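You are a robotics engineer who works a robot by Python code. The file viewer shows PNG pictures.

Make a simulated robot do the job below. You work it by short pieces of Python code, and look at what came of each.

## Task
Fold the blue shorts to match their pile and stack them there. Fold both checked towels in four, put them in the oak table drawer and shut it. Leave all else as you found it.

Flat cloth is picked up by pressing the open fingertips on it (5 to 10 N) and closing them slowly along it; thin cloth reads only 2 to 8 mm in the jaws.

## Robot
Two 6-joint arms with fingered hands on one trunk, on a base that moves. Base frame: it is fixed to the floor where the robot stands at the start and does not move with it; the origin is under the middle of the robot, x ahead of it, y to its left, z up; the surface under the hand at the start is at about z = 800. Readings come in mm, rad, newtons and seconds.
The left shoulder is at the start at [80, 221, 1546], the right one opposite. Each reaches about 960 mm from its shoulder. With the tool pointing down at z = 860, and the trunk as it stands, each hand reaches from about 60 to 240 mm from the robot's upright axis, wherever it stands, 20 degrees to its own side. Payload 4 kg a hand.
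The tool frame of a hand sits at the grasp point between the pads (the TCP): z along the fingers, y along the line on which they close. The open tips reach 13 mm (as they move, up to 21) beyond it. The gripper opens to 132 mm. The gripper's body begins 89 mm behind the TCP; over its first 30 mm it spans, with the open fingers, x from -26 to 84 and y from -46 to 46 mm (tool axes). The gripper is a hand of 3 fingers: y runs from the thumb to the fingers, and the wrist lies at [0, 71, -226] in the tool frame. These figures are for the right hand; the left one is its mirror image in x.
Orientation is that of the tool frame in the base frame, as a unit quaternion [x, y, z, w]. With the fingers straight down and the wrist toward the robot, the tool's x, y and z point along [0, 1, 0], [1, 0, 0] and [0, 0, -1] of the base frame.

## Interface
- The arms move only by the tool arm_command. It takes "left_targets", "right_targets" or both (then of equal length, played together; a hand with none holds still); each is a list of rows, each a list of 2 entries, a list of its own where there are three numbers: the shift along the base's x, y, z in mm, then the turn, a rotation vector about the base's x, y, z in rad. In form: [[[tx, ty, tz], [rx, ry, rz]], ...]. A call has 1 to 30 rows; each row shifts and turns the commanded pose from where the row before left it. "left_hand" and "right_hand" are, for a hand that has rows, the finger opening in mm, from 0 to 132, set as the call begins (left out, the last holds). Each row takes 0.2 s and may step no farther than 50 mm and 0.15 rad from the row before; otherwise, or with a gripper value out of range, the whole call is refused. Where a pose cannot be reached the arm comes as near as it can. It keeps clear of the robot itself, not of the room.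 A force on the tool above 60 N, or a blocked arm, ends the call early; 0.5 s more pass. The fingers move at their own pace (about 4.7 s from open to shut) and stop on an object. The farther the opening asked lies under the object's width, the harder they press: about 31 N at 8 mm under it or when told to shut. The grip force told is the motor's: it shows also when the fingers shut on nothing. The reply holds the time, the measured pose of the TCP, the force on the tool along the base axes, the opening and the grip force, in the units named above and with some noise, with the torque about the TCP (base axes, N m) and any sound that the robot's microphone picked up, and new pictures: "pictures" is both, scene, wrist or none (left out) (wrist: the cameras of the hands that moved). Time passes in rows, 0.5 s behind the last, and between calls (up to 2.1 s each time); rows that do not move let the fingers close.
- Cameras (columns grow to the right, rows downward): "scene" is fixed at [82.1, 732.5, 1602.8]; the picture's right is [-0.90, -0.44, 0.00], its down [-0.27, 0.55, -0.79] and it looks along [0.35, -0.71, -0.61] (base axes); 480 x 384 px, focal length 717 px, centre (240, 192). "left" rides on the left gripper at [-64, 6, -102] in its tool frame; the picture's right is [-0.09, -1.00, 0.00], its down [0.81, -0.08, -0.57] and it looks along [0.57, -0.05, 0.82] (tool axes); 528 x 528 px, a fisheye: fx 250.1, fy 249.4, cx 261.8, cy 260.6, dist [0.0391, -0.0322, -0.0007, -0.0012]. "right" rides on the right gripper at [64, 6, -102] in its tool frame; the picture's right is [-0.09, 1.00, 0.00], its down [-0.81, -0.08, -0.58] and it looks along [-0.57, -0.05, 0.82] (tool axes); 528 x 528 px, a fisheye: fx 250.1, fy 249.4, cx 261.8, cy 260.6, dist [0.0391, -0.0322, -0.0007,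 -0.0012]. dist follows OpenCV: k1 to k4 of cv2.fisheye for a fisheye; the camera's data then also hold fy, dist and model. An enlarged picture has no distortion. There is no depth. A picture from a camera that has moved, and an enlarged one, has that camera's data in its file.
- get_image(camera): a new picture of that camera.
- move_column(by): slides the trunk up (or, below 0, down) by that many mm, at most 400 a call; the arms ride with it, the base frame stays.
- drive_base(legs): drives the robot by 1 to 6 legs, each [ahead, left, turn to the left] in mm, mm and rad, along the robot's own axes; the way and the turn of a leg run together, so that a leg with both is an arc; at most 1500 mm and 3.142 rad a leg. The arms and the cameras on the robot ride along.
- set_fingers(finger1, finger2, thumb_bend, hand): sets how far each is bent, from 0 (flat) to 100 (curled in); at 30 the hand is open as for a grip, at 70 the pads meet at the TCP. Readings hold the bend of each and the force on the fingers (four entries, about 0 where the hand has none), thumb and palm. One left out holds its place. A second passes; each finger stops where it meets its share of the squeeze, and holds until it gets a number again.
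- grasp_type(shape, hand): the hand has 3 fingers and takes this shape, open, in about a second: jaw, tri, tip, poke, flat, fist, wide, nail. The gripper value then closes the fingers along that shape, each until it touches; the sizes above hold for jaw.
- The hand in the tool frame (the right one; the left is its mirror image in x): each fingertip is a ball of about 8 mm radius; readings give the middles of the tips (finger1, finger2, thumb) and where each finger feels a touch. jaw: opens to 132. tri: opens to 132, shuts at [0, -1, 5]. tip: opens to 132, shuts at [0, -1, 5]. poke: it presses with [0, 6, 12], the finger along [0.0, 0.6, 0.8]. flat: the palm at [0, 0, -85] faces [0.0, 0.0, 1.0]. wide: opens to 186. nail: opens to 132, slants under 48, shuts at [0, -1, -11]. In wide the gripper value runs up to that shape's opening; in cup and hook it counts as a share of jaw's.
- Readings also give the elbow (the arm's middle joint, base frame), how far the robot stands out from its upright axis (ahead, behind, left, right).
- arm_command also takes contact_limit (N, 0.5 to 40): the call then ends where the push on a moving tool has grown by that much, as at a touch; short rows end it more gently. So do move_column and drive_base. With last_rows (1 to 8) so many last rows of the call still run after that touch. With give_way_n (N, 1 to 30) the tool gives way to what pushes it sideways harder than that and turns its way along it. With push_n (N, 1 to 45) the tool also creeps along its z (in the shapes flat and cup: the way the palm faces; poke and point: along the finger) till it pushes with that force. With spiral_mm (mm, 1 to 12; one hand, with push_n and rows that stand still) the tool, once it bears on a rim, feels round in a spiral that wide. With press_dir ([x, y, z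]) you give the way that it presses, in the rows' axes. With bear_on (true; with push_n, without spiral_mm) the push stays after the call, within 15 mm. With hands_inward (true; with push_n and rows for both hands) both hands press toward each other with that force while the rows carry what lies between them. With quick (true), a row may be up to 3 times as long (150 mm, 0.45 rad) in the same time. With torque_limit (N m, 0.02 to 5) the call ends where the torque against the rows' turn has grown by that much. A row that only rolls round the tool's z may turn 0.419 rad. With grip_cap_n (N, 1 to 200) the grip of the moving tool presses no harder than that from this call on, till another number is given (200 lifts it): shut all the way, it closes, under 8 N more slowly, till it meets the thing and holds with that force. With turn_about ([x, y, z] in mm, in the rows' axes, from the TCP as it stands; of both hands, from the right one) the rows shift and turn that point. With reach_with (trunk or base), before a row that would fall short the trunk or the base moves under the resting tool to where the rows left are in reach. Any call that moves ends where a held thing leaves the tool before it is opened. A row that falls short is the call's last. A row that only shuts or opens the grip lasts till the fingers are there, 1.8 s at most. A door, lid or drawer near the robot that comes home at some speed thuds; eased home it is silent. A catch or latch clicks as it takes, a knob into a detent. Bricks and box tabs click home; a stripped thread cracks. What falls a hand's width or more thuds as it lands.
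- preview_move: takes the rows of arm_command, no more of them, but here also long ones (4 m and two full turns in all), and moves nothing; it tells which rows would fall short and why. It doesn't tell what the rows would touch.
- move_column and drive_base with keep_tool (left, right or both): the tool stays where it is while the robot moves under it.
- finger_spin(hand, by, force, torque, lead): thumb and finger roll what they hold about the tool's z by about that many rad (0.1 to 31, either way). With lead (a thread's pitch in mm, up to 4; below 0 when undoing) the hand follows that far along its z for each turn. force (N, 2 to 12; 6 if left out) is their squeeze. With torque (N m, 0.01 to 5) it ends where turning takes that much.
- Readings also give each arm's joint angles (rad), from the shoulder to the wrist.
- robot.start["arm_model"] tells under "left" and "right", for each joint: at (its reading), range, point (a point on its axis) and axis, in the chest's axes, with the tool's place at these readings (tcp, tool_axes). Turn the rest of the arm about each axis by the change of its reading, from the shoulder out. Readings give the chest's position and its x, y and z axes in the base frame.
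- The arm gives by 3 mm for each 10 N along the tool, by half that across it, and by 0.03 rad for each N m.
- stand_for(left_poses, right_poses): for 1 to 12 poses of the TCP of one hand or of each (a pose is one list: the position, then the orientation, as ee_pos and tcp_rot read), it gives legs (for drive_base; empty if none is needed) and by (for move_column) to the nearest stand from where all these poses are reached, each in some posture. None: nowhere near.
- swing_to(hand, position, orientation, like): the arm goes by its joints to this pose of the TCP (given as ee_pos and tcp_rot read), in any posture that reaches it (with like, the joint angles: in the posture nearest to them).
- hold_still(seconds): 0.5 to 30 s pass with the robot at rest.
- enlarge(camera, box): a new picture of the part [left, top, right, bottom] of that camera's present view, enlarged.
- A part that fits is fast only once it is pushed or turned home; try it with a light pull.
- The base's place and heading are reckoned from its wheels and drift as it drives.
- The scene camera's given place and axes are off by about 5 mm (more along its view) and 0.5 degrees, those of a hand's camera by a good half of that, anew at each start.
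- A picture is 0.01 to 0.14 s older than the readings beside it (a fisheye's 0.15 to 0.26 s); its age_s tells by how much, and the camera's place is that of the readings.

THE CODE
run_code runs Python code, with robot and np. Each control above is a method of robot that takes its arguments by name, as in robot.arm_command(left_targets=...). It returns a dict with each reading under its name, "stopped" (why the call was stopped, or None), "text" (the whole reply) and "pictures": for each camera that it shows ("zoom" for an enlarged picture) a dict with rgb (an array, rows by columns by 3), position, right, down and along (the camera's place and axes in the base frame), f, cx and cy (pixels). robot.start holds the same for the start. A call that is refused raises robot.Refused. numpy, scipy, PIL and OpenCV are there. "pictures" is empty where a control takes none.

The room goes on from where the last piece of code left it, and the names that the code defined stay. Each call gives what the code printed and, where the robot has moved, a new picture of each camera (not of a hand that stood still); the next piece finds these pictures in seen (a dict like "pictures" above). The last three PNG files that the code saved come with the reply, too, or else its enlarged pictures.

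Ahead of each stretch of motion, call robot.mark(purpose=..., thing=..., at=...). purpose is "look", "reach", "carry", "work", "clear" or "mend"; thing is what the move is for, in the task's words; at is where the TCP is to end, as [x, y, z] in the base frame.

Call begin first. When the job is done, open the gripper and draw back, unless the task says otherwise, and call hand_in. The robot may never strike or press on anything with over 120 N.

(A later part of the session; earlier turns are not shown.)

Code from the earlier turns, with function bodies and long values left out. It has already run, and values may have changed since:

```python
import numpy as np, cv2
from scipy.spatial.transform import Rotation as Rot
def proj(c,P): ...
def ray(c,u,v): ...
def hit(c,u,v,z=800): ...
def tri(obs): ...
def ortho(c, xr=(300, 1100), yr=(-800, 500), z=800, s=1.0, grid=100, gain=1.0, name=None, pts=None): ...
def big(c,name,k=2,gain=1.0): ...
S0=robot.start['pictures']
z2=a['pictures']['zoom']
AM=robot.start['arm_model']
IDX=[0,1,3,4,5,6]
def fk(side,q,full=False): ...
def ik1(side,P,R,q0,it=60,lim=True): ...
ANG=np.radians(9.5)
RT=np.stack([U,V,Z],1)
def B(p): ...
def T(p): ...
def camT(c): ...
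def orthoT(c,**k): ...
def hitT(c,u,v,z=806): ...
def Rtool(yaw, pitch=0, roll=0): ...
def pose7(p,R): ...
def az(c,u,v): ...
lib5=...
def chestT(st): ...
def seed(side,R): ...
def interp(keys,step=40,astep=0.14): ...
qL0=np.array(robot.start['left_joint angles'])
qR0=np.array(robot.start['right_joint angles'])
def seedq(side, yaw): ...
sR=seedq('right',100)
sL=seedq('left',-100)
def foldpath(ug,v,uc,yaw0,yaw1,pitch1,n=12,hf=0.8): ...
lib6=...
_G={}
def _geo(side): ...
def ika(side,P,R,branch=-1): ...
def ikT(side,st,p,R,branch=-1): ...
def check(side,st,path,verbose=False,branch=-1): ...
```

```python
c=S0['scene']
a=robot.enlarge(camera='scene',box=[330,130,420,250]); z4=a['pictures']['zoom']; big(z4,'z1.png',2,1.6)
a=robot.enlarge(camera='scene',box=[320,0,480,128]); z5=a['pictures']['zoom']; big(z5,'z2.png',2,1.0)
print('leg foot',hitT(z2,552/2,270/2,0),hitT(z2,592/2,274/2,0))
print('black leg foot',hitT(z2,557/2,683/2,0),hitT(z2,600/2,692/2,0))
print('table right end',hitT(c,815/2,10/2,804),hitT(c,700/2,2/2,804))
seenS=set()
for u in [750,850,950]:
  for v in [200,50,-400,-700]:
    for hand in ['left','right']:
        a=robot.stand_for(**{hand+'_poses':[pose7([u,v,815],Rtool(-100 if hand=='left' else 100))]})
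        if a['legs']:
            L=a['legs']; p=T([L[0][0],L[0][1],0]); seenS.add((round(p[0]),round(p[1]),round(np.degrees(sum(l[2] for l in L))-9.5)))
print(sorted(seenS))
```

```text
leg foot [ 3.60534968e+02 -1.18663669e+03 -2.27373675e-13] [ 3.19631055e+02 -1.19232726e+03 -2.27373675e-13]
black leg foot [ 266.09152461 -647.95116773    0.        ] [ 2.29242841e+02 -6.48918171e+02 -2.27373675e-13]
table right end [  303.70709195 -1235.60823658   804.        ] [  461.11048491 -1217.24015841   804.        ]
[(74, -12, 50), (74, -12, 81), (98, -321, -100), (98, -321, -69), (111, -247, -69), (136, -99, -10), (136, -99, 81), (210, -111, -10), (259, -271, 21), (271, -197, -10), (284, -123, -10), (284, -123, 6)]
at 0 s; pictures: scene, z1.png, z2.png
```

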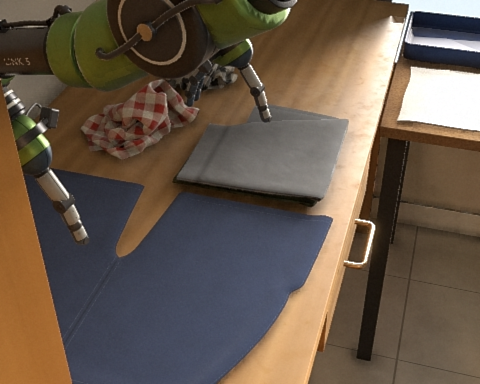

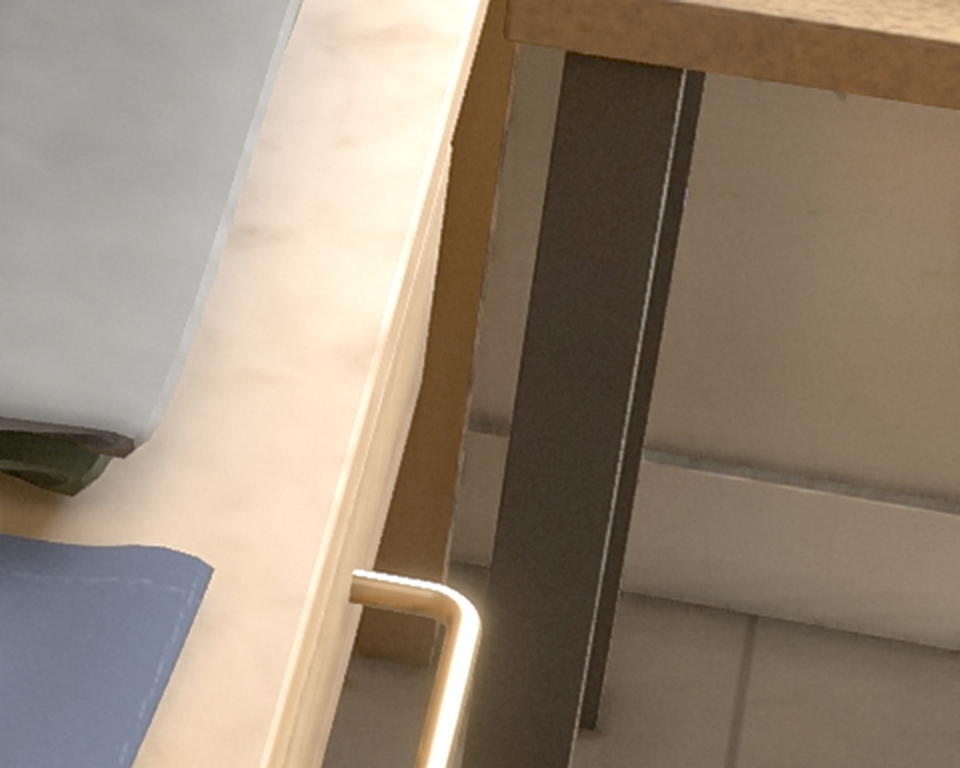

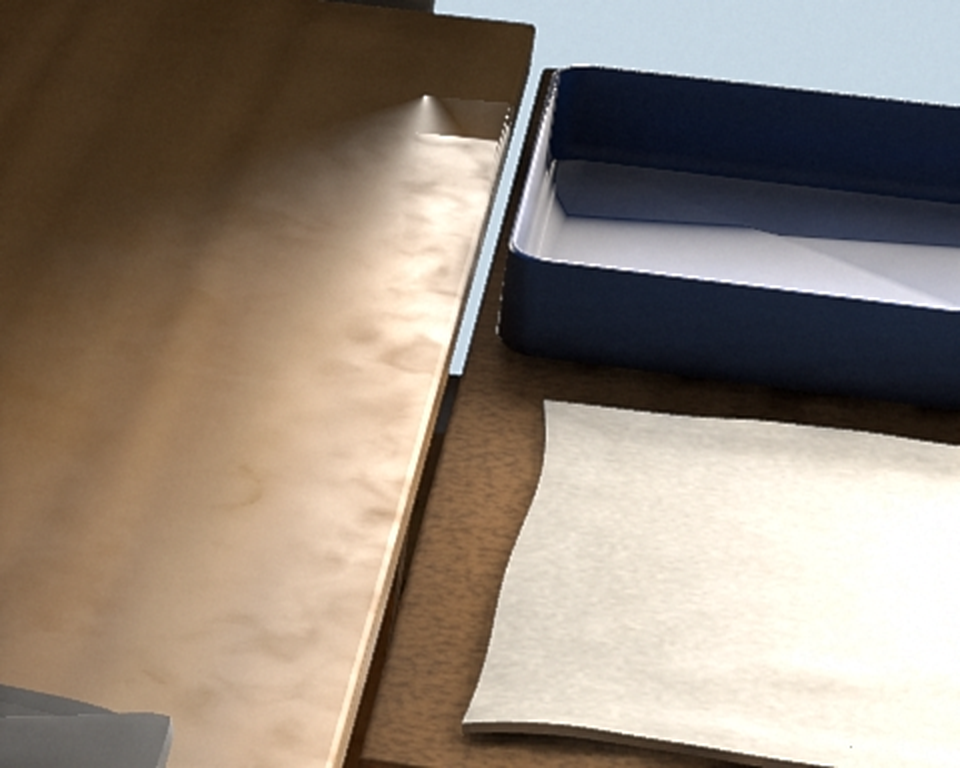

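```python
lib7=r'''
from scipy.interpolate import PchipInterpolator
from scipy.spatial.transform import Slerp
def upd(r):
    global S
    S=dict(S); S.update({k:v for k,v in r.items() if k not in ('pictures',)}); return r
def cur(side):
    return T(S[side+'_ee_pos']), RT.T@Rot.from_quat(S[side+'_tcp_rot']).as_matrix()
def stand():
    x,y,h=S['robot x, y, heading']; p=T([x,y,0]); return (p[0],p[1],np.degrees(h-ANG),S['chest position'][2])
def ypr(R):
    z=R[:,2]; y=R[:,1]; return np.round([np.degrees(np.arctan2(y[1],y[0])),np.degrees(np.arctan2(z[0],-z[2])),np.degrees(np.arctan2(z[1],-z[2]))],1)
def rep(r=None,sides=('left','right')):
    if r is not None and r.get('stopped'): print('STOPPED:',r['stopped'])
    if r is not None:
        for ln in r['text'].split('\n'):
            if not any(ln.startswith(k) for k in ('left_','right_','time_s','trunk','robot x','stands','chest')): print('  |',ln)
    for s in sides:
        p,R=cur(s); print(s,np.round(p,1),ypr(R),'F',np.round(T(S[s+'_force']),1),'gap',S[s+'_finger_gap'],'grip',S[s+'_grip_force'],'ff',S[s+'_finger forces'],'q',np.round(np.array(S[s+'_joint angles'])[IDX],2))
    print('stand',np.round(stand(),1),'t',S['time_s'])
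def plan(keysets,speed=200,wspeed=0.65,ease=True,n=None):
    # keysets: dict side -> list of (p,R), first = present pose; equal numbers of keys; one smooth path through them
    K=len(next(iter(keysets.values())))
    d=np.zeros(K-1)
    for ks in keysets.values():
        for i in range(K-1):
            d[i]=max(d[i],np.linalg.norm(np.array(ks[i+1][0],float)-ks[i][0])/speed,np.linalg.norm(Rot.from_matrix(ks[i+1][1]@ks[i][1].T).as_rotvec())/wspeed,1e-3)
    t=np.r_[0,np.cumsum(d)]
    N=n or max(1,int(np.ceil(t[-1]/0.2))+(1 if ease and t[-1]>0.3 else 0))
    while True:
        w=np.ones(N)
        if ease and N>=3: w[0]=w[-1]=0.5
        s=np.r_[0,np.cumsum(w)]/w.sum()*t[-1]; s[-1]=t[-1]
        out={}; ok=True
        for side,ks in keysets.items():
            P=PchipInterpolator(t,np.array([k[0] for k in ks],float))(s); Rs=Slerp(t,Rot.from_matrix([k[1] for k in ks]))(s).as_matrix()
            out[side]=list(zip(P,Rs))
            if np.linalg.norm(np.diff(P,axis=0),axis=1).max()>49.5: ok=False
            if max(np.linalg.norm(Rot.from_matrix(Rs[i+1]@Rs[i].T).as_rotvec()) for i in range(N))>0.148: ok=False
        if ok: return out
        N+=1
def rows_of(path):
    return [[list(map(float,B(p1-p0))),list(map(float,B(Rot.from_matrix(R1@R0.T).as_rotvec())))] for (p0,R0),(p1,R1) in zip(path[:-1],path[1:])]
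def mk(L=None,R=None,**k):
    ks={}
    for side,keys in (('left',L),('right',R)):
        if keys is None: continue
        c=cur(side); kk=[c]
        for p,Rm in keys: kk.append((np.array(p,float) if p is not None else kk[-1][0],Rm if Rm is not None else kk[-1][1]))
        ks[side]=kk
    return plan(ks,**k)
def go(L=None,R=None,lh=None,rh=None,speed=200,wspeed=0.65,n=None,ease=True,dry=False,hold=0,quiet=False,**kw):
    paths=mk(L,R,speed=speed,wspeed=wspeed,n=n,ease=ease); rows={s:rows_of(p)+[[[0,0,0],[0,0,0]]]*hold for s,p in paths.items()}
    N=len(next(iter(rows.values())))
    if dry or not quiet:
        for s,p in paths.items(): print('plan',s,N,'rows',check(s,stand(),p))
    if dry:
        if N<=30: print(robot.preview_move(**{s+'_targets':r for s,r in rows.items()})['text'])
        return paths
    for i in range(0,N,30):
        a={s+'_targets':r[i:i+30] for s,r in rows.items()}
        if lh is not None and i==0: a['left_hand']=lh
        if rh is not None and i==0: a['right_hand']=rh
        r=upd(robot.arm_command(**a,**kw))
        if r['stopped']: break
    rep(r,tuple(rows)); return r
def leg_to(u,v,h):
    st=stand(); th=np.radians(h-st[2]); a=np.radians(st[2])+th/2
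    d=np.array([u-st[0],v-st[1]]); k=1 if abs(th)<1e-6 else (th/2)/np.sin(th/2)
    return [float(k*(np.cos(a)*d[0]+np.sin(a)*d[1])),float(k*(-np.sin(a)*d[0]+np.cos(a)*d[1])),float(th)]
def carry_back(p,R,st_to,st_from=None):
    # pose to take now so that it becomes (p,R) once the robot stands at st_to
    c1,R1=chestT(st_to); c0,R0=chestT(st_from or stand()); M=R0@R1.T
    return c0+M@(np.array(p,float)-c1), M@R
def mark(purpose,thing,p): robot.mark(purpose=purpose,thing=thing,at=[float(round(x)) for x in B(p)])
'''
open('lib7.py','w').write(lib7); exec(lib7)
S={k:v for k,v in robot.start.items() if k!='pictures'}
rep()
stF=(235,-112,0,1400)
print(check('right',stF,foldpath(928,-210,642,110,100,30)[:5],True)); print(check('left',stF,foldpath(822,192,642,-100,-90,30)[:5],True))
stN=(20,-112,0,1400)
print(check('right',stN,foldpath(928,-210,642,110,100,45)[7:],True)); print(check('left',stN,foldpath(822,192,642,-100,-90,45)[7:],True))
hL=carry_back([795,165,895],Rtool(-100),stF); hR=carry_back([895,-205,895],Rtool(110),stF)
print(hL[0],hR[0],leg_to(*stF[:3]))
P=go(L=[hL],R=[hR],dry=True)
check('left',stand(),P['left'],True);check('right',stand(),P['right'],True)
```

```text
07  0.67  0.66 -0.05 -2.02 -0.08]
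stand [ 1.1000e+00  1.0000e+00 -9.4000e+00  1.5463e+03] t 0.0
[ 928. -210.  818.] [-0.31  0.82  0.47 -0.72 -1.34 -1.42] D 715 e 0.6 el [ 600. -242. 1173.] wr [ 904. -144. 1043.]
[ 918. -210.  877.] [-0.32  0.66  0.95 -0.71 -1.56 -1.58] D 672 e 0.5 el [ 560. -252. 1126.] wr [ 885. -144. 1101.]
[ 890. -210.  932.] [-0.34  0.55  1.3  -0.74 -1.73 -1.68] D 618 e 0.5 el [ 528. -258. 1099.] wr [ 848. -143. 1155.]
[ 844. -210.  980.] [-0.38  0.44  1.6  -0.79 -1.87 -1.77] D 554 e 0.4 el [ 495. -262. 1078.] wr [ 794. -143. 1201.]
[ 785. -210. 1016.] [-0.44  0.33  1.89 -0.86 -2.   -1.83] D 483 e 0.4 el [ 458. -267. 1058.] wr [ 726. -143. 1235.]
D 483..714 margin 0.01 (j5@4) jump 0.48 elz 1058 elu 457..600 elv -267..-241
[822. 192. 818.] [ 0.03  0.31  1.33 -0.68 -1.5  -1.78] D 611 e 0.1 el [ 466.  112. 1055.] wr [ 810.  122. 1043.]
[816. 192. 855.] [ 0.03  0.27  1.5  -0.68 -1.57 -1.82] D 578 e 0.1 el [ 452.  112. 1049.] wr [ 795.  122. 1080.]
[798. 192. 890.] [ 0.03  0.22  1.68 -0.68 -1.64 -1.85] D 537 e 0.1 el [ 432.  111. 1042.] wr [ 768.  122. 1114.]
[769. 192. 920.] [ 0.03  0.14  1.86 -0.69 -1.7  -1.89] D 490 e 0.1 el [ 404.  111. 1034.] wr [ 731.  122. 1142.]
[732. 192. 943.] [ 0.04  0.05  2.04 -0.69 -1.74 -1.91] D 440 e 0.1 el [ 369.  110. 1027.] wr [ 685.  122. 1163.]
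D 440..610 margin 0.27 (j5@4) jump 0.19 elz 1027 elu 368..465 elv 109..112
[ 568. -210. 1039.] [-0.5   0.21  2.06 -0.95 -1.88 -1.65] D 436 e 0.4 el [ 202. -278. 1042.] wr [ 453. -142. 1233.]
[ 499. -210. 1016.] [-0.61  0.    2.22 -1.01 -1.89 -1.51] D 388 e 0.6 el [ 131. -311. 1025.] wr [ 372. -142. 1203.]
[ 440. -210.  980.] [-0.76 -0.2   2.28 -1.05 -1.88 -1.27] D 370 e 0.8 el [  72. -360. 1025.] wr [ 302. -142. 1159.]
[ 394. -210.  932.] [-0.92 -0.36  2.23 -1.07 -1.88 -0.96] D 384 e 1.1 el [  41. -410. 1036.] wr [ 246. -142. 1102.]
[ 366. -210.  877.] [-1.06 -0.43  2.1  -1.05 -1.88 -0.66] D 425 e 1.5 el [  38. -441. 1044.] wr [ 208. -142. 1038.]
[ 356. -210.  818.] [-1.13 -0.44  1.89 -1.03 -1.83 -0.39] D 481 e 1.9 el [  47. -446. 1044.] wr [ 189. -142.  968.]
D 369..481 margin 0.12 (j5@1) jump 0.31 elz 1025 elu 38..201 elv -446..-278
[595. 192. 957.] [ 0.04  0.09  1.97 -0.68 -1.53 -1.67] D 461 e 0.1 el [ 171.  110. 1030.] wr [ 491.  121. 1157.]
[552. 192. 943.] [ 0.04 -0.07  2.08 -0.68 -1.45 -1.59] D 428 e 0.1 el [ 111.  108. 1023.] wr [ 436.  121. 1136.]
[515. 192. 920.] [ 0.05 -0.23  2.14 -0.69 -1.33 -1.48] D 412 e 0.1 el [  52.  105. 1026.] wr [ 387.  121. 1106.]
[486. 192. 890.] [ 0.05 -0.35  2.13 -0.73 -1.18 -1.33] D 415 e 0.2 el [   5.  102. 1035.] wr [ 347.  121. 1068.]
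[468. 192. 855.] [ 0.06 -0.43  2.06 -0.8  -1.02 -1.16] D 436 e 0.2 el [ -24.  100. 1044.] wr [ 319.  121. 1024.]
[462. 192. 818.] [ 0.07 -0.46  1.94 -0.9  -0.89 -0.96] D 469 e 0.2 el [ -34.   99. 1047.] wr [303. 121. 977.]
D 411..469 margin 0.43 (j3@2) jump 0.20 elz 1023 elu -33..171 elv 98..110
[ 598.95039385  182.40571467 1041.2926876 ] [ 636.89443836 -198.98733944 1041.2926876 ] [242.6990372340805, -93.50376612962405, 0.16480627893946131]
plan left 16 rows D 545..721 margin -0.15 (j5@5) jump 0.17 elz 1193 elu 245..443 elv 138..179
plan right 16 rows D 652..708 margin -0.02 (j5@4) jump 0.11 elz 1260 elu 284..309 elv -294..-188
left hand would fall short: row 1, 2, 3, 4, 5, 6, 7, 8, 9, 10, 11, 12, 13, 14, 15, 16 (row 1: joint 5 at its end (1 is at the shoulder); short by 3.0 mm and 0.035 rad; another posture of the arm reaches the last pose; with reach_with the robot looks for a place from which the rows are in reach)
right hand would fall short: row 2, 4 (row 2: joint 5 at its end (1 is at the shoulder); short by 8.0 mm and 0.07 rad; another posture of the arm reaches the last pose; with reach_with the robot looks for a place from which the rows are in reach)
left fingertips at the last pose, as now bent (base frame): [[532.0, 208.0, 1038.0], [556.0, 204.0, 1038.0], [570.0, 352.0, 1039.0]]
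right fingertips at the last pose, as now bent (base frame): [[623.0, -25.0, 1038.0], [645.0, -17.0, 1038.0], [685.0, -161.0, 1039.0]]
[676.  90. 993.] [-0.03  0.99  0.22  0.02 -1.91  0.03] D 722 e 0.9 el [ 443.  139. 1373.] wr [ 745.   78. 1219.]
[673.  93. 995.] [-0.04  0.92  0.38 -0.02 -2.   -0.02] D 718 e 0.0 el [ 430.  141. 1349.] wr [ 742.   77. 1220.]
[668.  99. 998.] [-0.04  0.84  0.55 -0.1  -2.08 -0.15] D 711 e 0.0 el [ 413.  143. 1323.] wr [ 735.   75. 1223.]
[ 663.  105. 1001.] [-0.05  0.78  0.67 -0.19 -2.12 -0.29] D 702 e 0.0 el [ 399.  144. 1306.] wr [ 727.   74. 1226.]
[ 658.  112. 1004.] [-0.05  0.73  0.77 -0.27 -2.15 -0.43] D 693 e 0.0 el [ 387.  145. 1292.] wr [ 717.   73. 1230.]
[ 653.  118. 1007.] [-0.05  0.68  0.86 -0.36 -2.16 -0.57] D 683 e 0.0 el [ 375.  147. 1279.] wr [ 707.   73. 1233.]
[ 648.  124. 1011.] [-0.06  0.64  0.95 -0.44 -2.16 -0.72] D 672 e 0.0 el [ 362.  149. 1268.] wr [ 697.   73. 1236.]
[ 642.  130. 1014.] [-0.06  0.59  1.04 -0.51 -2.14 -0.86] D 661 e 0.0 el [ 350.  151. 1257.] wr [ 685.   74. 1239.]
[ 637.  136. 1017.] [-0.06  0.55  1.12 -0.58 -2.11 -1.  ] D 649 e 0.0 el [ 338.  153. 1247.] wr [ 673.   75. 1243.]
[ 632.  142. 1020.] [-0.06  0.51  1.19 -0.63 -2.08 -1.13] D 636 e 0.0 el [ 326.  156. 1238.] wr [ 661.   78. 1246.]
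[ 627.  149. 1024.] [-0.06  0.47  1.27 -0.67 -2.04 -1.26] D 623 e 0.0 el [ 313.  159. 1229.] wr [ 648.   81. 1249.]
[ 622.  155. 1027.] [-0.06  0.43  1.34 -0.7  -1.99 -1.38] D 609 e 0.1 el [ 301.  162. 1221.] wr [ 635.   85. 1252.]
[ 617.  161. 1030.] [-0.06  0.39  1.41 -0.72 -1.93 -1.5 ] D 595 e 0.1 el [ 288.  165. 1214.] wr [ 622.   90. 1255.]
[ 612.  167. 1033.] [-0.05  0.35  1.48 -0.73 -1.88 -1.61] D 581 e 0.1 el [ 276.  169. 1207.] wr [ 608.   96. 1259.]
[ 607.  173. 1036.] [-0.04  0.31  1.55 -0.72 -1.82 -1.73] D 567 e 0.1 el [ 264.  173. 1201.] wr [ 595.  103. 1262.]
[ 602.  179. 1040.] [-0.03  0.28  1.61 -0.71 -1.76 -1.84] D 553 e 0.1 el [ 251.  177. 1196.] wr [ 582.  111. 1265.]
[ 599.  182. 1041.] [-0.03  0.26  1.64 -0.7  -1.73 -1.89] D 546 e 0.1 el [ 245.  180. 1194.] wr [ 575.  116. 1267.]
[ 547. -357.  930.] [ 0.07  0.7   0.59 -0.05 -1.99 -0.07] D 708 e 0.0 el [ 307. -294. 1285.] wr [ 617. -369. 1156.]
[ 550. -352.  934.] [ 0.05  0.7   0.6  -0.08 -2.   -0.12] D 707 e 0.0 el [ 308. -290. 1285.] wr [ 621. -359. 1159.]
[ 556. -341.  941.] [ 0.02  0.7   0.63 -0.15 -2.02 -0.23] D 705 e 0.1 el [ 309. -280. 1284.] wr [ 627. -340. 1167.]
[ 562. -331.  949.] [-0.01  0.7   0.66 -0.22 -2.03 -0.33] D 703 e 0.1 el [ 309. -271. 1283.] wr [ 632. -320. 1174.]
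[ 568. -320.  956.] [-0.05  0.69  0.7  -0.28 -2.03 -0.44] D 700 e 0.2 el [ 309. -262. 1282.] wr [ 636. -301. 1182.]
[ 574. -310.  964.] [-0.08  0.68  0.73 -0.35 -2.03 -0.55] D 697 e 0.2 el [ 308. -254. 1280.] wr [ 639. -282. 1189.]
[ 580. -299.  971.] [-0.11  0.68  0.76 -0.41 -2.02 -0.66] D 694 e 0.3 el [ 307. -245. 1278.] wr [ 641. -263. 1196.]
[ 586. -289.  978.] [-0.14  0.67  0.8  -0.47 -2.   -0.77] D 690 e 0.3 el [ 305. -237. 1276.] wr [ 642. -245. 1204.]
[ 592. -278.  986.] [-0.17  0.66  0.84 -0.52 -1.98 -0.88] D 686 e 0.3 el [ 303. -230. 1274.] wr [ 642. -228. 1211.]
[ 598. -267.  993.] [-0.2   0.65  0.87 -0.57 -1.95 -0.99] D 682 e 0.4 el [ 301. -223. 1272.] wr [ 641. -211. 1219.]
[ 604. -257. 1001.] [-0.22  0.65  0.91 -0.61 -1.92 -1.1 ] D 678 e 0.4 el [ 298. -216. 1270.] wr [ 639. -196. 1226.]
[ 610. -246. 1008.] [-0.25  0.64  0.94 -0.64 -1.88 -1.2 ] D 674 e 0.4 el [ 296. -210. 1268.] wr [ 637. -181. 1233.]
[ 616. -236. 1015.] [-0.27  0.63  0.98 -0.67 -1.84 -1.31] D 669 e 0.4 el [ 293. -204. 1266.] wr [ 634. -168. 1241.]
[ 622. -225. 1023.] [-0.29  0.62  1.01 -0.69 -1.79 -1.41] D 664 e 0.5 el [ 291. -199. 1264.] wr [ 632. -156. 1248.]
[ 628. -215. 1030.] [-0.31  0.62  1.04 -0.7  -1.74 -1.51] D 660 e 0.5 el [ 288. -195. 1263.] wr [ 628. -144. 1256.]
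[ 634. -204. 1038.] [-0.33  0.61  1.07 -0.7  -1.69 -1.61] D 655 e 0.5 el [ 286. -191. 1261.] wr [ 625. -134. 1263.]
[ 637. -199. 1041.] [-0.34  0.61  1.09 -0.7  -1.66 -1.66] D 653 e 0.5 el [ 285. -189. 1261.] wr [ 624. -130. 1267.]
at 0 s; pictures: scene
```

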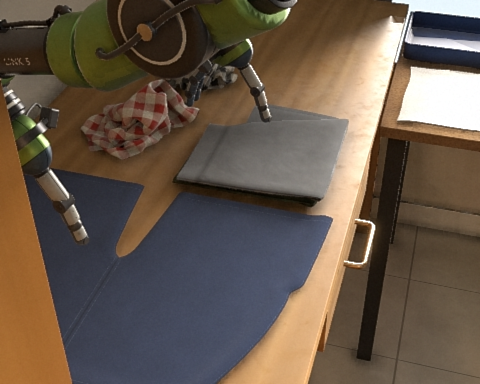

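```python
hL=carry_back([790,150,895],Rtool(-100),stF); hR=carry_back([880,-205,895],Rtool(110),stF)
pl,Rl=cur('left'); pr,Rr=cur('right')
KL=[((pl*0.6+hL[0]*0.4),Rtool(-45,16)),hL]; KR=[((pr*0.6+hR[0]*0.4),Rtool(35,10)),hR]
P=go(L=KL,R=KR,dry=True)
```

```text
plan left 17 rows D 542..721 margin -0.14 (j5@4) jump 0.27 elz 1192 elu 240..443 elv 138..176
plan right 17 rows D 640..708 margin -0.04 (j5@3) jump 0.11 elz 1233 elu 252..306 elv -294..-189
left hand would fall short: row 1, 2, 3, 4, 5, 6, 7, 9, 11, 12, 13, 14, 15, 16 (row 1: joint 5 at its end (1 is at the shoulder); short by 4.0 mm and 0.035 rad; another posture of the arm reaches the last pose; with reach_with the robot looks for a place from which the rows are in reach)
right hand would fall short: row 2, 3, 4, 6 (row 2: joint 5 at its end (1 is at the shoulder); short by 14.0 mm and 0.122 rad; another posture of the arm reaches the last pose; with reach_with the robot looks for a place from which the rows are in reach)
left fingertips at the last pose, as now bent (base frame): [[528.0, 193.0, 1038.0], [551.0, 189.0, 1038.0], [565.0, 338.0, 1039.0]]
right fingertips at the last pose, as now bent (base frame): [[607.0, -26.0, 1038.0], [630.0, -17.0, 1038.0], [670.0, -161.0, 1039.0]]
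at 0 s; pictures: scene
```

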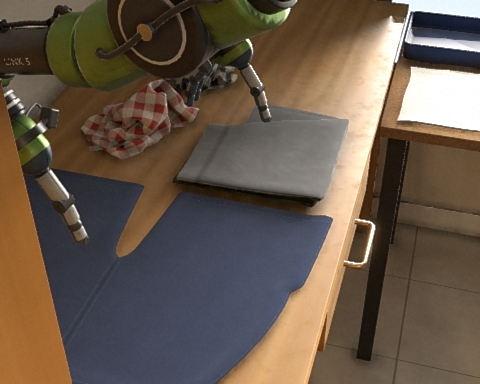

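```python
lib8=r'''
def jkeys(side,p,R,n=6,branch=-1,bump=None):
    st=stand(); c,Rc=chestT(st); q0=np.array(S[side+'_joint angles']); q1=ikT(side,st,p,R,branch)[0]
    def f(q):
        P,Rr=fk(side,q); return Rc@P+c,Rc@Rr
    p0,R0=cur(side); a,Ra=f(q0); b,Rb=f(q1); e0=p0-a; e1=np.array(p,float)-b
    r0=Rot.from_matrix(R0@Ra.T).as_rotvec(); r1=Rot.from_matrix(R@Rb.T).as_rotvec(); out=[]
    for t in np.linspace(0,1,n+1)[1:]:
        q=q0+(q1-q0)*t+(0 if bump is None else np.array(bump)*np.sin(np.pi*t)); P,Rr=f(q)
        out.append((P+e0*(1-t)+e1*t,Rot.from_rotvec(r0*(1-t)+r1*t).as_matrix()@Rr))
    return out
'''
open('lib8.py','w').write(lib8); exec(lib8)
KL=jkeys('left',*hL,bump=[0,0,0,0,0,0.08,0]); KR=jkeys('right',*hR,bump=[0,0,0,0,0,0.08,0])
for k in KL+KR: print(np.round(k[0]),ypr(k[1]))
P=go(L=KL,R=KR,dry=True)
```

```text
[699.  83. 983.] [-26.    7.8  -6.7]
[706.  81. 984.] [-44.4  11.7 -12.1]
[696.  88. 991.] [-63.7  11.5 -14.6]
[ 671.  105. 1002.] [-81.5   8.5 -13.1]
[ 636.  133. 1018.] [-96.6   4.2  -8. ]
[ 592.  168. 1041.] [-109.4   -0.     0. ]
[ 588. -330.  940.] [8.7 7.8 2.6]
[ 618. -298.  956.] [28.3 12.   6.1]
[ 634. -265.  974.] [48.4 12.2  8.7]
[ 638. -236.  994.] [67.5  9.2  8.8]
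[ 633. -213. 1016.] [84.8  4.6  5.9]
[ 622. -197. 1041.] [100.6  -0.   -0. ]
plan left 17 rows D 542..721 margin 0.09 (j5@0) jump 0.17 elz 1192 elu 240..443 elv 138..176
plan right 17 rows D 640..708 margin 0.01 (j5@0) jump 0.11 elz 1249 elu 270..307 elv -294..-189
every row is in reach
left fingertips at the last pose, as now bent (base frame): [[528.0, 193.0, 1039.0], [552.0, 189.0, 1038.0], [565.0, 338.0, 1039.0]]
right fingertips at the last pose, as now bent (base frame): [[607.0, -26.0, 1038.0], [630.0, -17.0, 1038.0], [670.0, -161.0, 1039.0]]
at 0 s; pictures: scene
```

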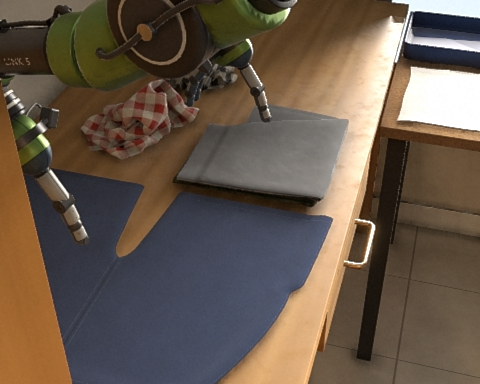

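```python
mark('reach','blue shorts, far edge',[928,-210,815])
r=go(L=KL,R=KR,lh=50,rh=50)
print(S['left_fingertips'],S['right_fingertips'])
A1={k:robot.get_image(camera=k)['pictures'][k] for k in ['left','right']}
r=upd(robot.drive_base(legs=[leg_to(*stF[:3])])); rep(r)
print({k:v for k,v in r['pictures']['scene'].items() if k!='rgb'})
```

```text
plan left 17 rows D 542..721 margin 0.09 (j5@0) jump 0.17 elz 1192 elu 240..443 elv 138..176
plan right 17 rows D 640..708 margin 0.01 (j5@0) jump 0.11 elz 1249 elu 270..307 elv -294..-189
  | left joints allow a turn about the tool's z of: [1.047, -0.349]
  | right joints allow a turn about the tool's z of: [0.524, -1.222]
left [ 588.7  169.5 1043.7] [-109.4   -0.4   -0. ] F [-0.3 -0.4 -0.4] gap 50.3 grip 0.1 ff [0.0, 0.0, 0.0, 0.0, 0.0, 0.0] q [-0.06  0.24  1.68 -0.71 -1.76 -1.88]
right [ 620.  -196.3 1043.1] [1.006e+02 1.000e-01 2.000e-01] F [-0.4 -0.5  0.6] gap 49.6 grip 0.0 ff [0.0, 0.1, 0.0, 0.0, 0.1, 0.1] q [-0.35  0.55  1.21 -0.7  -1.71 -1.69]
stand [ 1.1000e+00  1.0000e+00 -9.4000e+00  1.5463e+03] t 5.0
[[-11.4, 32.4, 5.3], [12.2, 33.3, 5.2], [-0.4, -34.4, 3.7]] [[12.2, 32.9, 5.2], [-11.1, 33.1, 4.9], [0.1, -33.2, 3.7]]
left [ 784.8  150.3 1043.8] [-99.8  -0.2  -0.1] F [ 0.  -0.3 -0.1] gap 50.3 grip 0.1 ff [0.0, 0.1, 0.0, 0.0, 0.0, 0.0] q [-0.06  0.23  1.68 -0.71 -1.76 -1.88]
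right [ 876.8 -204.7 1043.4] [1.103e+02 1.000e-01 1.000e-01] F [-0.9 -0.6  0.3] gap 49.6 grip 0.0 ff [0.1, 0.1, 0.1, 0.0, 0.0, 0.0] q [-0.35  0.55  1.21 -0.7  -1.71 -1.69]
stand [ 2.3380e+02 -1.1480e+02 -1.0000e-01  1.5463e+03] t 8.0
{'position': array([  82.1,  732.5, 1602.8]), 'right': array([-0.8966, -0.4429,  0.    ]), 'down': array([-0.2698,  0.5461, -0.7931]), 'along': array([ 0.3513, -0.711 , -0.6091]), 'f': 716.6, 'cx': 240.0, 'cy': 192.0, 'age_s': 0.04}
at 8 s; pictures: scene, right, left
```

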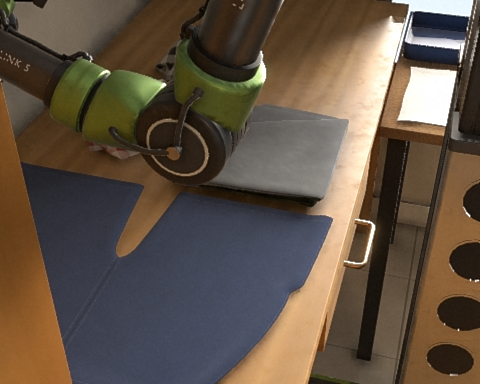

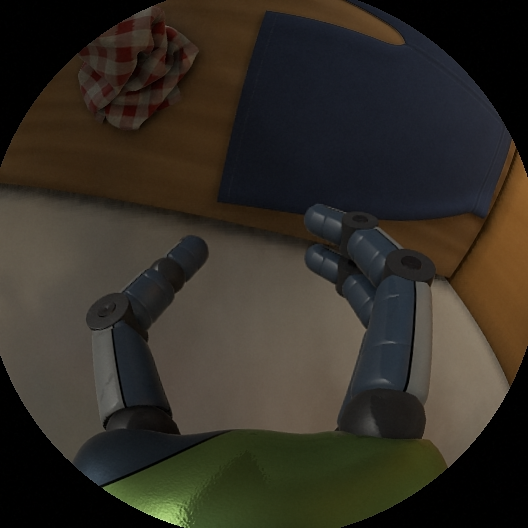

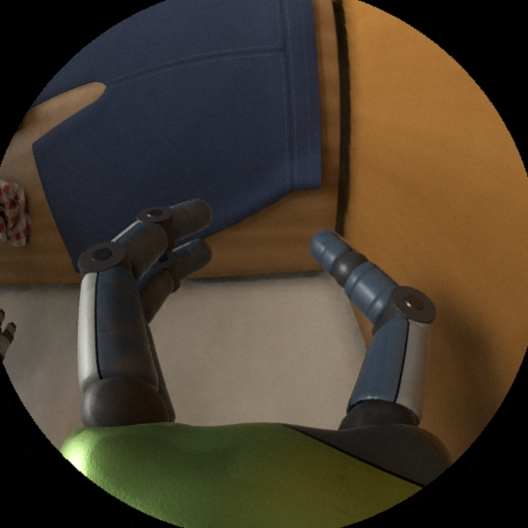

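```python
A2=dict(seen)
orthoT(A2['right'],xr=(550,1050),yr=(-800,300),z=807,s=1.0,name='o1.png',gain=1.8,grid=50)
orthoT(A2['left'],xr=(550,1050),yr=(-400,350),z=807,s=1.3,name='o2.png',gain=1.5,grid=50)
orthoT(A1['right'],xr=(280,1050),yr=(-900,300),z=807,s=1.0,name='o3.png',gain=1.8,grid=50)
def toolpt(side,c,u,v,x=0):
    p,R=cur(side); ct=camT(c); o=R.T@(ct['position']-p); d=R.T@ray(ct,u,v); return np.round(o+d*(x-o[0])/d[0],1)
for n,uv in [('thumb tip',(325,245)),('knuckle',(412,303)),('knuckle outer',(436,312)),('base outer',(420,400))]:
    print(n,toolpt('left',A2['left'],*uv,x=0),toolpt('left',A2['left'],*uv,x=-10))
```

```text
thumb tip [  0.  -35.4   9.9] [-10.  -29.2  -7.3]
knuckle [  0.  -68.4 -33.1] [-10.  -57.2 -43.7]
knuckle outer [  0.  -80.  -38.9] [-10.  -66.9 -48.7]
base outer [  0.  -50.9 -78.3] [-10.  -42.3 -82. ]
at 8 s; pictures: o1.png, o2.png, o3.png
```

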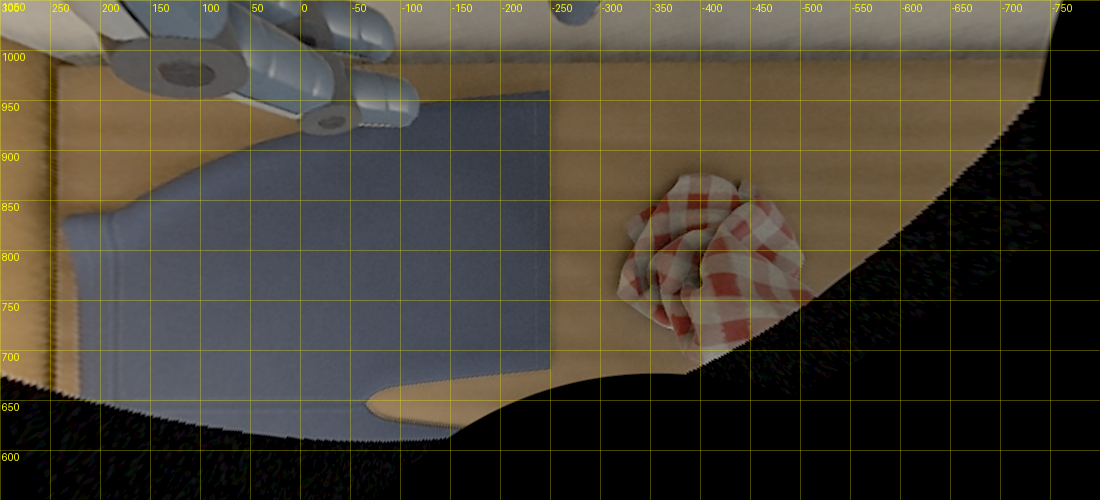

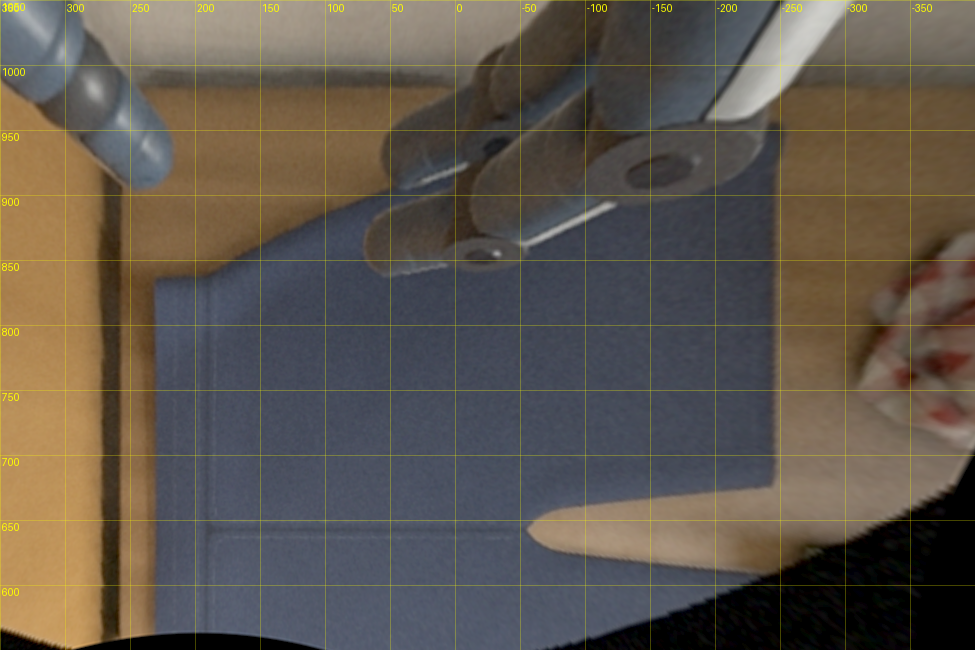

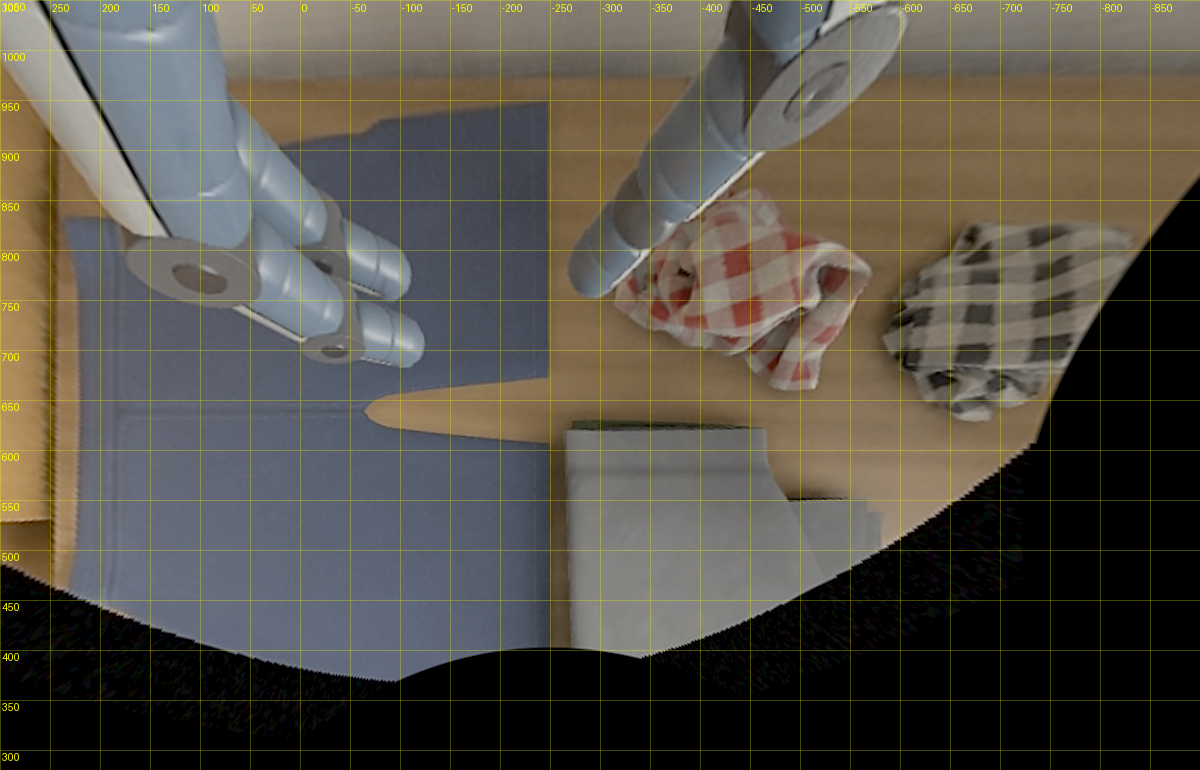

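```python
mark('reach','blue shorts, far corners',[934,-207,820])
r=upd(robot.move_column(by=-160)); rep(r)
r=go(L=[([812,178,850],Rtool(-96)),([817,185,830],Rtool(-95))],R=[([925,-207,850],Rtool(110)),([933,-207,830],Rtool(110))],speed=120)
z0=[[0,0,0],[0,0,0]]
r=upd(robot.arm_command(left_targets=[z0]*5,right_targets=[z0]*5,push_n=7)); rep(r)
```

```text
left [785.6 149.7 884.7] [-99.8  -0.4  -0.1] F [ 0.1 -0.3 -0.3] gap 50.3 grip 0.0 ff [0.0, 0.0, 0.1, 0.0, 0.0, 0.0] q [-0.06  0.24  1.69 -0.71 -1.77 -1.88]
right [ 878.1 -204.8  883.9] [110.3  -0.    0.2] F [-0.   0.3 -0.5] gap 49.6 grip 0.1 ff [0.1, 0.0, 0.1, 0.1, 0.0, 0.1] q [-0.35  0.55  1.21 -0.7  -1.71 -1.69]
stand [ 2.3370e+02 -1.1470e+02 -1.0000e-01  1.3862e+03] t 10.3
plan left 5 rows D 538..597 margin 0.25 (j5@0) jump 0.07 elz 1031 elu 440..467 elv 97..107
plan right 5 rows D 639..709 margin 0.31 (j5@0) jump 0.16 elz 1089 elu 530..596 elv -257..-243
  | left joints allow a turn about the tool's z of: [1.222, -0.698]
  | right joints allow a turn about the tool's z of: [0.175, -1.222]
left [817.  185.2 828.9] [-94.9   0.1  -0. ] F [ 0.5 -0.6  0. ] gap 50.3 grip 0.0 ff [0.0, 0.0, 0.0, 0.1, 0.0, 0.1] q [ 0.01  0.31  1.42 -0.7  -1.62 -1.74]
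right [ 932.9 -206.6  828.8] [110.3  -0.    0.2] F [-0.7 -0.8  0.1] gap 49.6 grip 0.0 ff [0.0, 0.0, 0.0, 0.0, 0.0, 0.0] q [-0.32  0.78  0.65 -0.7  -1.43 -1.5 ]
stand [ 2.3370e+02 -1.1470e+02 -1.0000e-01  1.3866e+03] t 11.8
  | left joints allow a turn about the tool's z of: [1.222, -0.698]
  | right joints allow a turn about the tool's z of: [0.0, -1.222]
left [816.9 185.7 816. ] [-94.9   0.2  -0. ] F [-0.6 -0.5  3.1] gap 50.3 grip 0.0 ff [0.1, 0.0, 0.1, 0.0, 0.0, 0.1] q [ 0.02  0.31  1.38 -0.7  -1.59 -1.72]
right [ 933.  -206.7  816.9] [ 1.103e+02 -0.000e+00  1.000e-01] F [-1.2 -0.7  0.7] gap 49.6 grip 0.1 ff [0.0, 0.1, 0.0, 0.0, 0.0, 0.1] q [-0.32  0.8   0.56 -0.71 -1.39 -1.46]
stand [ 2.3370e+02 -1.1470e+02 -1.0000e-01  1.3867e+03] t 13.1
at 13 s; pictures: scene, right, left
```

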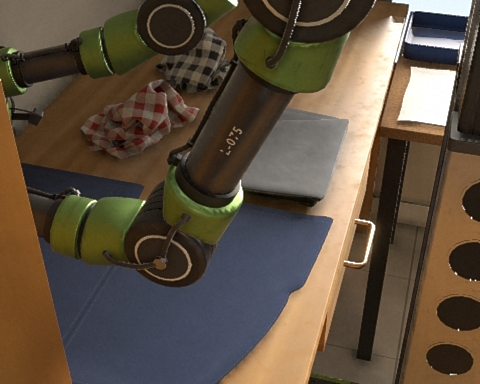

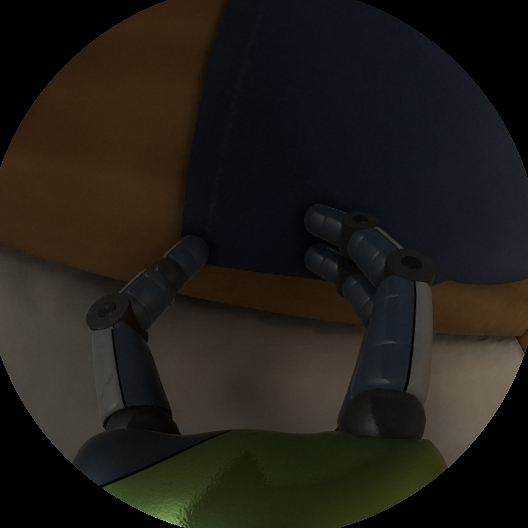

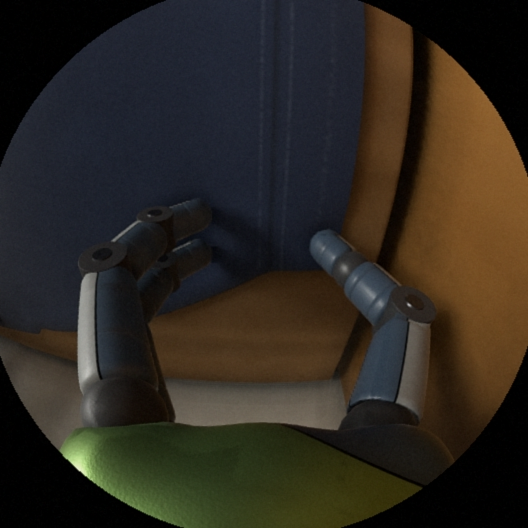

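```python
r=upd(robot.arm_command(left_targets=[z0]*3,right_targets=[z0]*3,push_n=7)); rep(r)
print(S['left_fingertips'],S['right_fingertips'])
mark('work','blue shorts, pinch far corners',[926,-186,814])
def slide(side,d,n): 
    y=cur(side)[1][:,1].copy(); y[2]=0
    return [[list(map(float,B(y*d/n))),[0,0,0]]]*n
r=upd(robot.arm_command(left_targets=slide('left',22,9)+[z0]*3,right_targets=slide('right',22,9)+[z0]*3,left_hand=0,right_hand=0,push_n=7)); rep(r)
print(S['left_fingertips'],S['right_fingertips'])
big(robot.get_image(camera='left')['pictures']['left'],'l.png',2,1.6);big(robot.get_image(camera='right')['pictures']['right'],'r.png',2,2.0)
```

```text
| left joints allow a turn about the tool's z of: [1.222, -0.698]
  | right joints allow a turn about the tool's z of: [0.0, -1.222]
left [816.9 185.7 815.6] [-94.9   0.4   0.1] F [-1.8 -0.5  8. ] gap 50.3 grip 0.0 ff [0.1, 0.1, 0.0, 0.0, 0.1, 0.0] q [ 0.02  0.31  1.37 -0.7  -1.59 -1.72]
right [ 933.1 -206.8  815.4] [1.103e+02 1.000e-01 1.000e-01] F [-2.1 -1.   6.2] gap 50.3 grip 0.1 ff [0.0, 0.0, 0.0, 0.0, 0.0, 0.0] q [-0.31  0.82  0.53 -0.71 -1.37 -1.45]
stand [ 2.3370e+02 -1.1470e+02 -1.0000e-01  1.3867e+03] t 14.3
[[-11.4, 32.4, 5.3], [12.2, 33.3, 5.2], [-0.4, -34.4, 3.7]] [[12.2, 32.9, 5.2], [-11.1, 33.1, 4.9], [0.1, -33.2, 3.7]]
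  | left joints allow a turn about the tool's z of: [1.222, -0.698]
  | right joints allow a turn about the tool's z of: [0.0, -1.222]
left [815.5 163.5 816.1] [-94.9   0.2  -0.1] F [-0.7 -2.7  4.1] gap 3.7 grip 31.1 ff [0.0, 0.0, 0.0, 0.1, 0.0, 0.0] q [-0.03  0.3   1.38 -0.7  -1.62 -1.69]
right [ 926.2 -185.2  816. ] [1.103e+02 1.000e-01 2.000e-01] F [-1.6  2.1  7.2] gap 0.0 grip 31.0 ff [0.1, 0.0, 0.0, 0.0, 0.1, 0.1] q [-0.35  0.81  0.53 -0.71 -1.4  -1.42]
stand [ 2.3370e+02 -1.1470e+02 -1.0000e-01  1.3865e+03] t 17.4
[[-12.1, 5.2, 3.3], [12.0, 5.1, 5.6], [0.7, -11.1, 2.1]] [[12.2, 7.2, 6.2], [-12.3, 6.9, 6.0], [-0.2, -9.6, 4.3]]
at 17 s; pictures: scene, right, left, l.png, r.png
```

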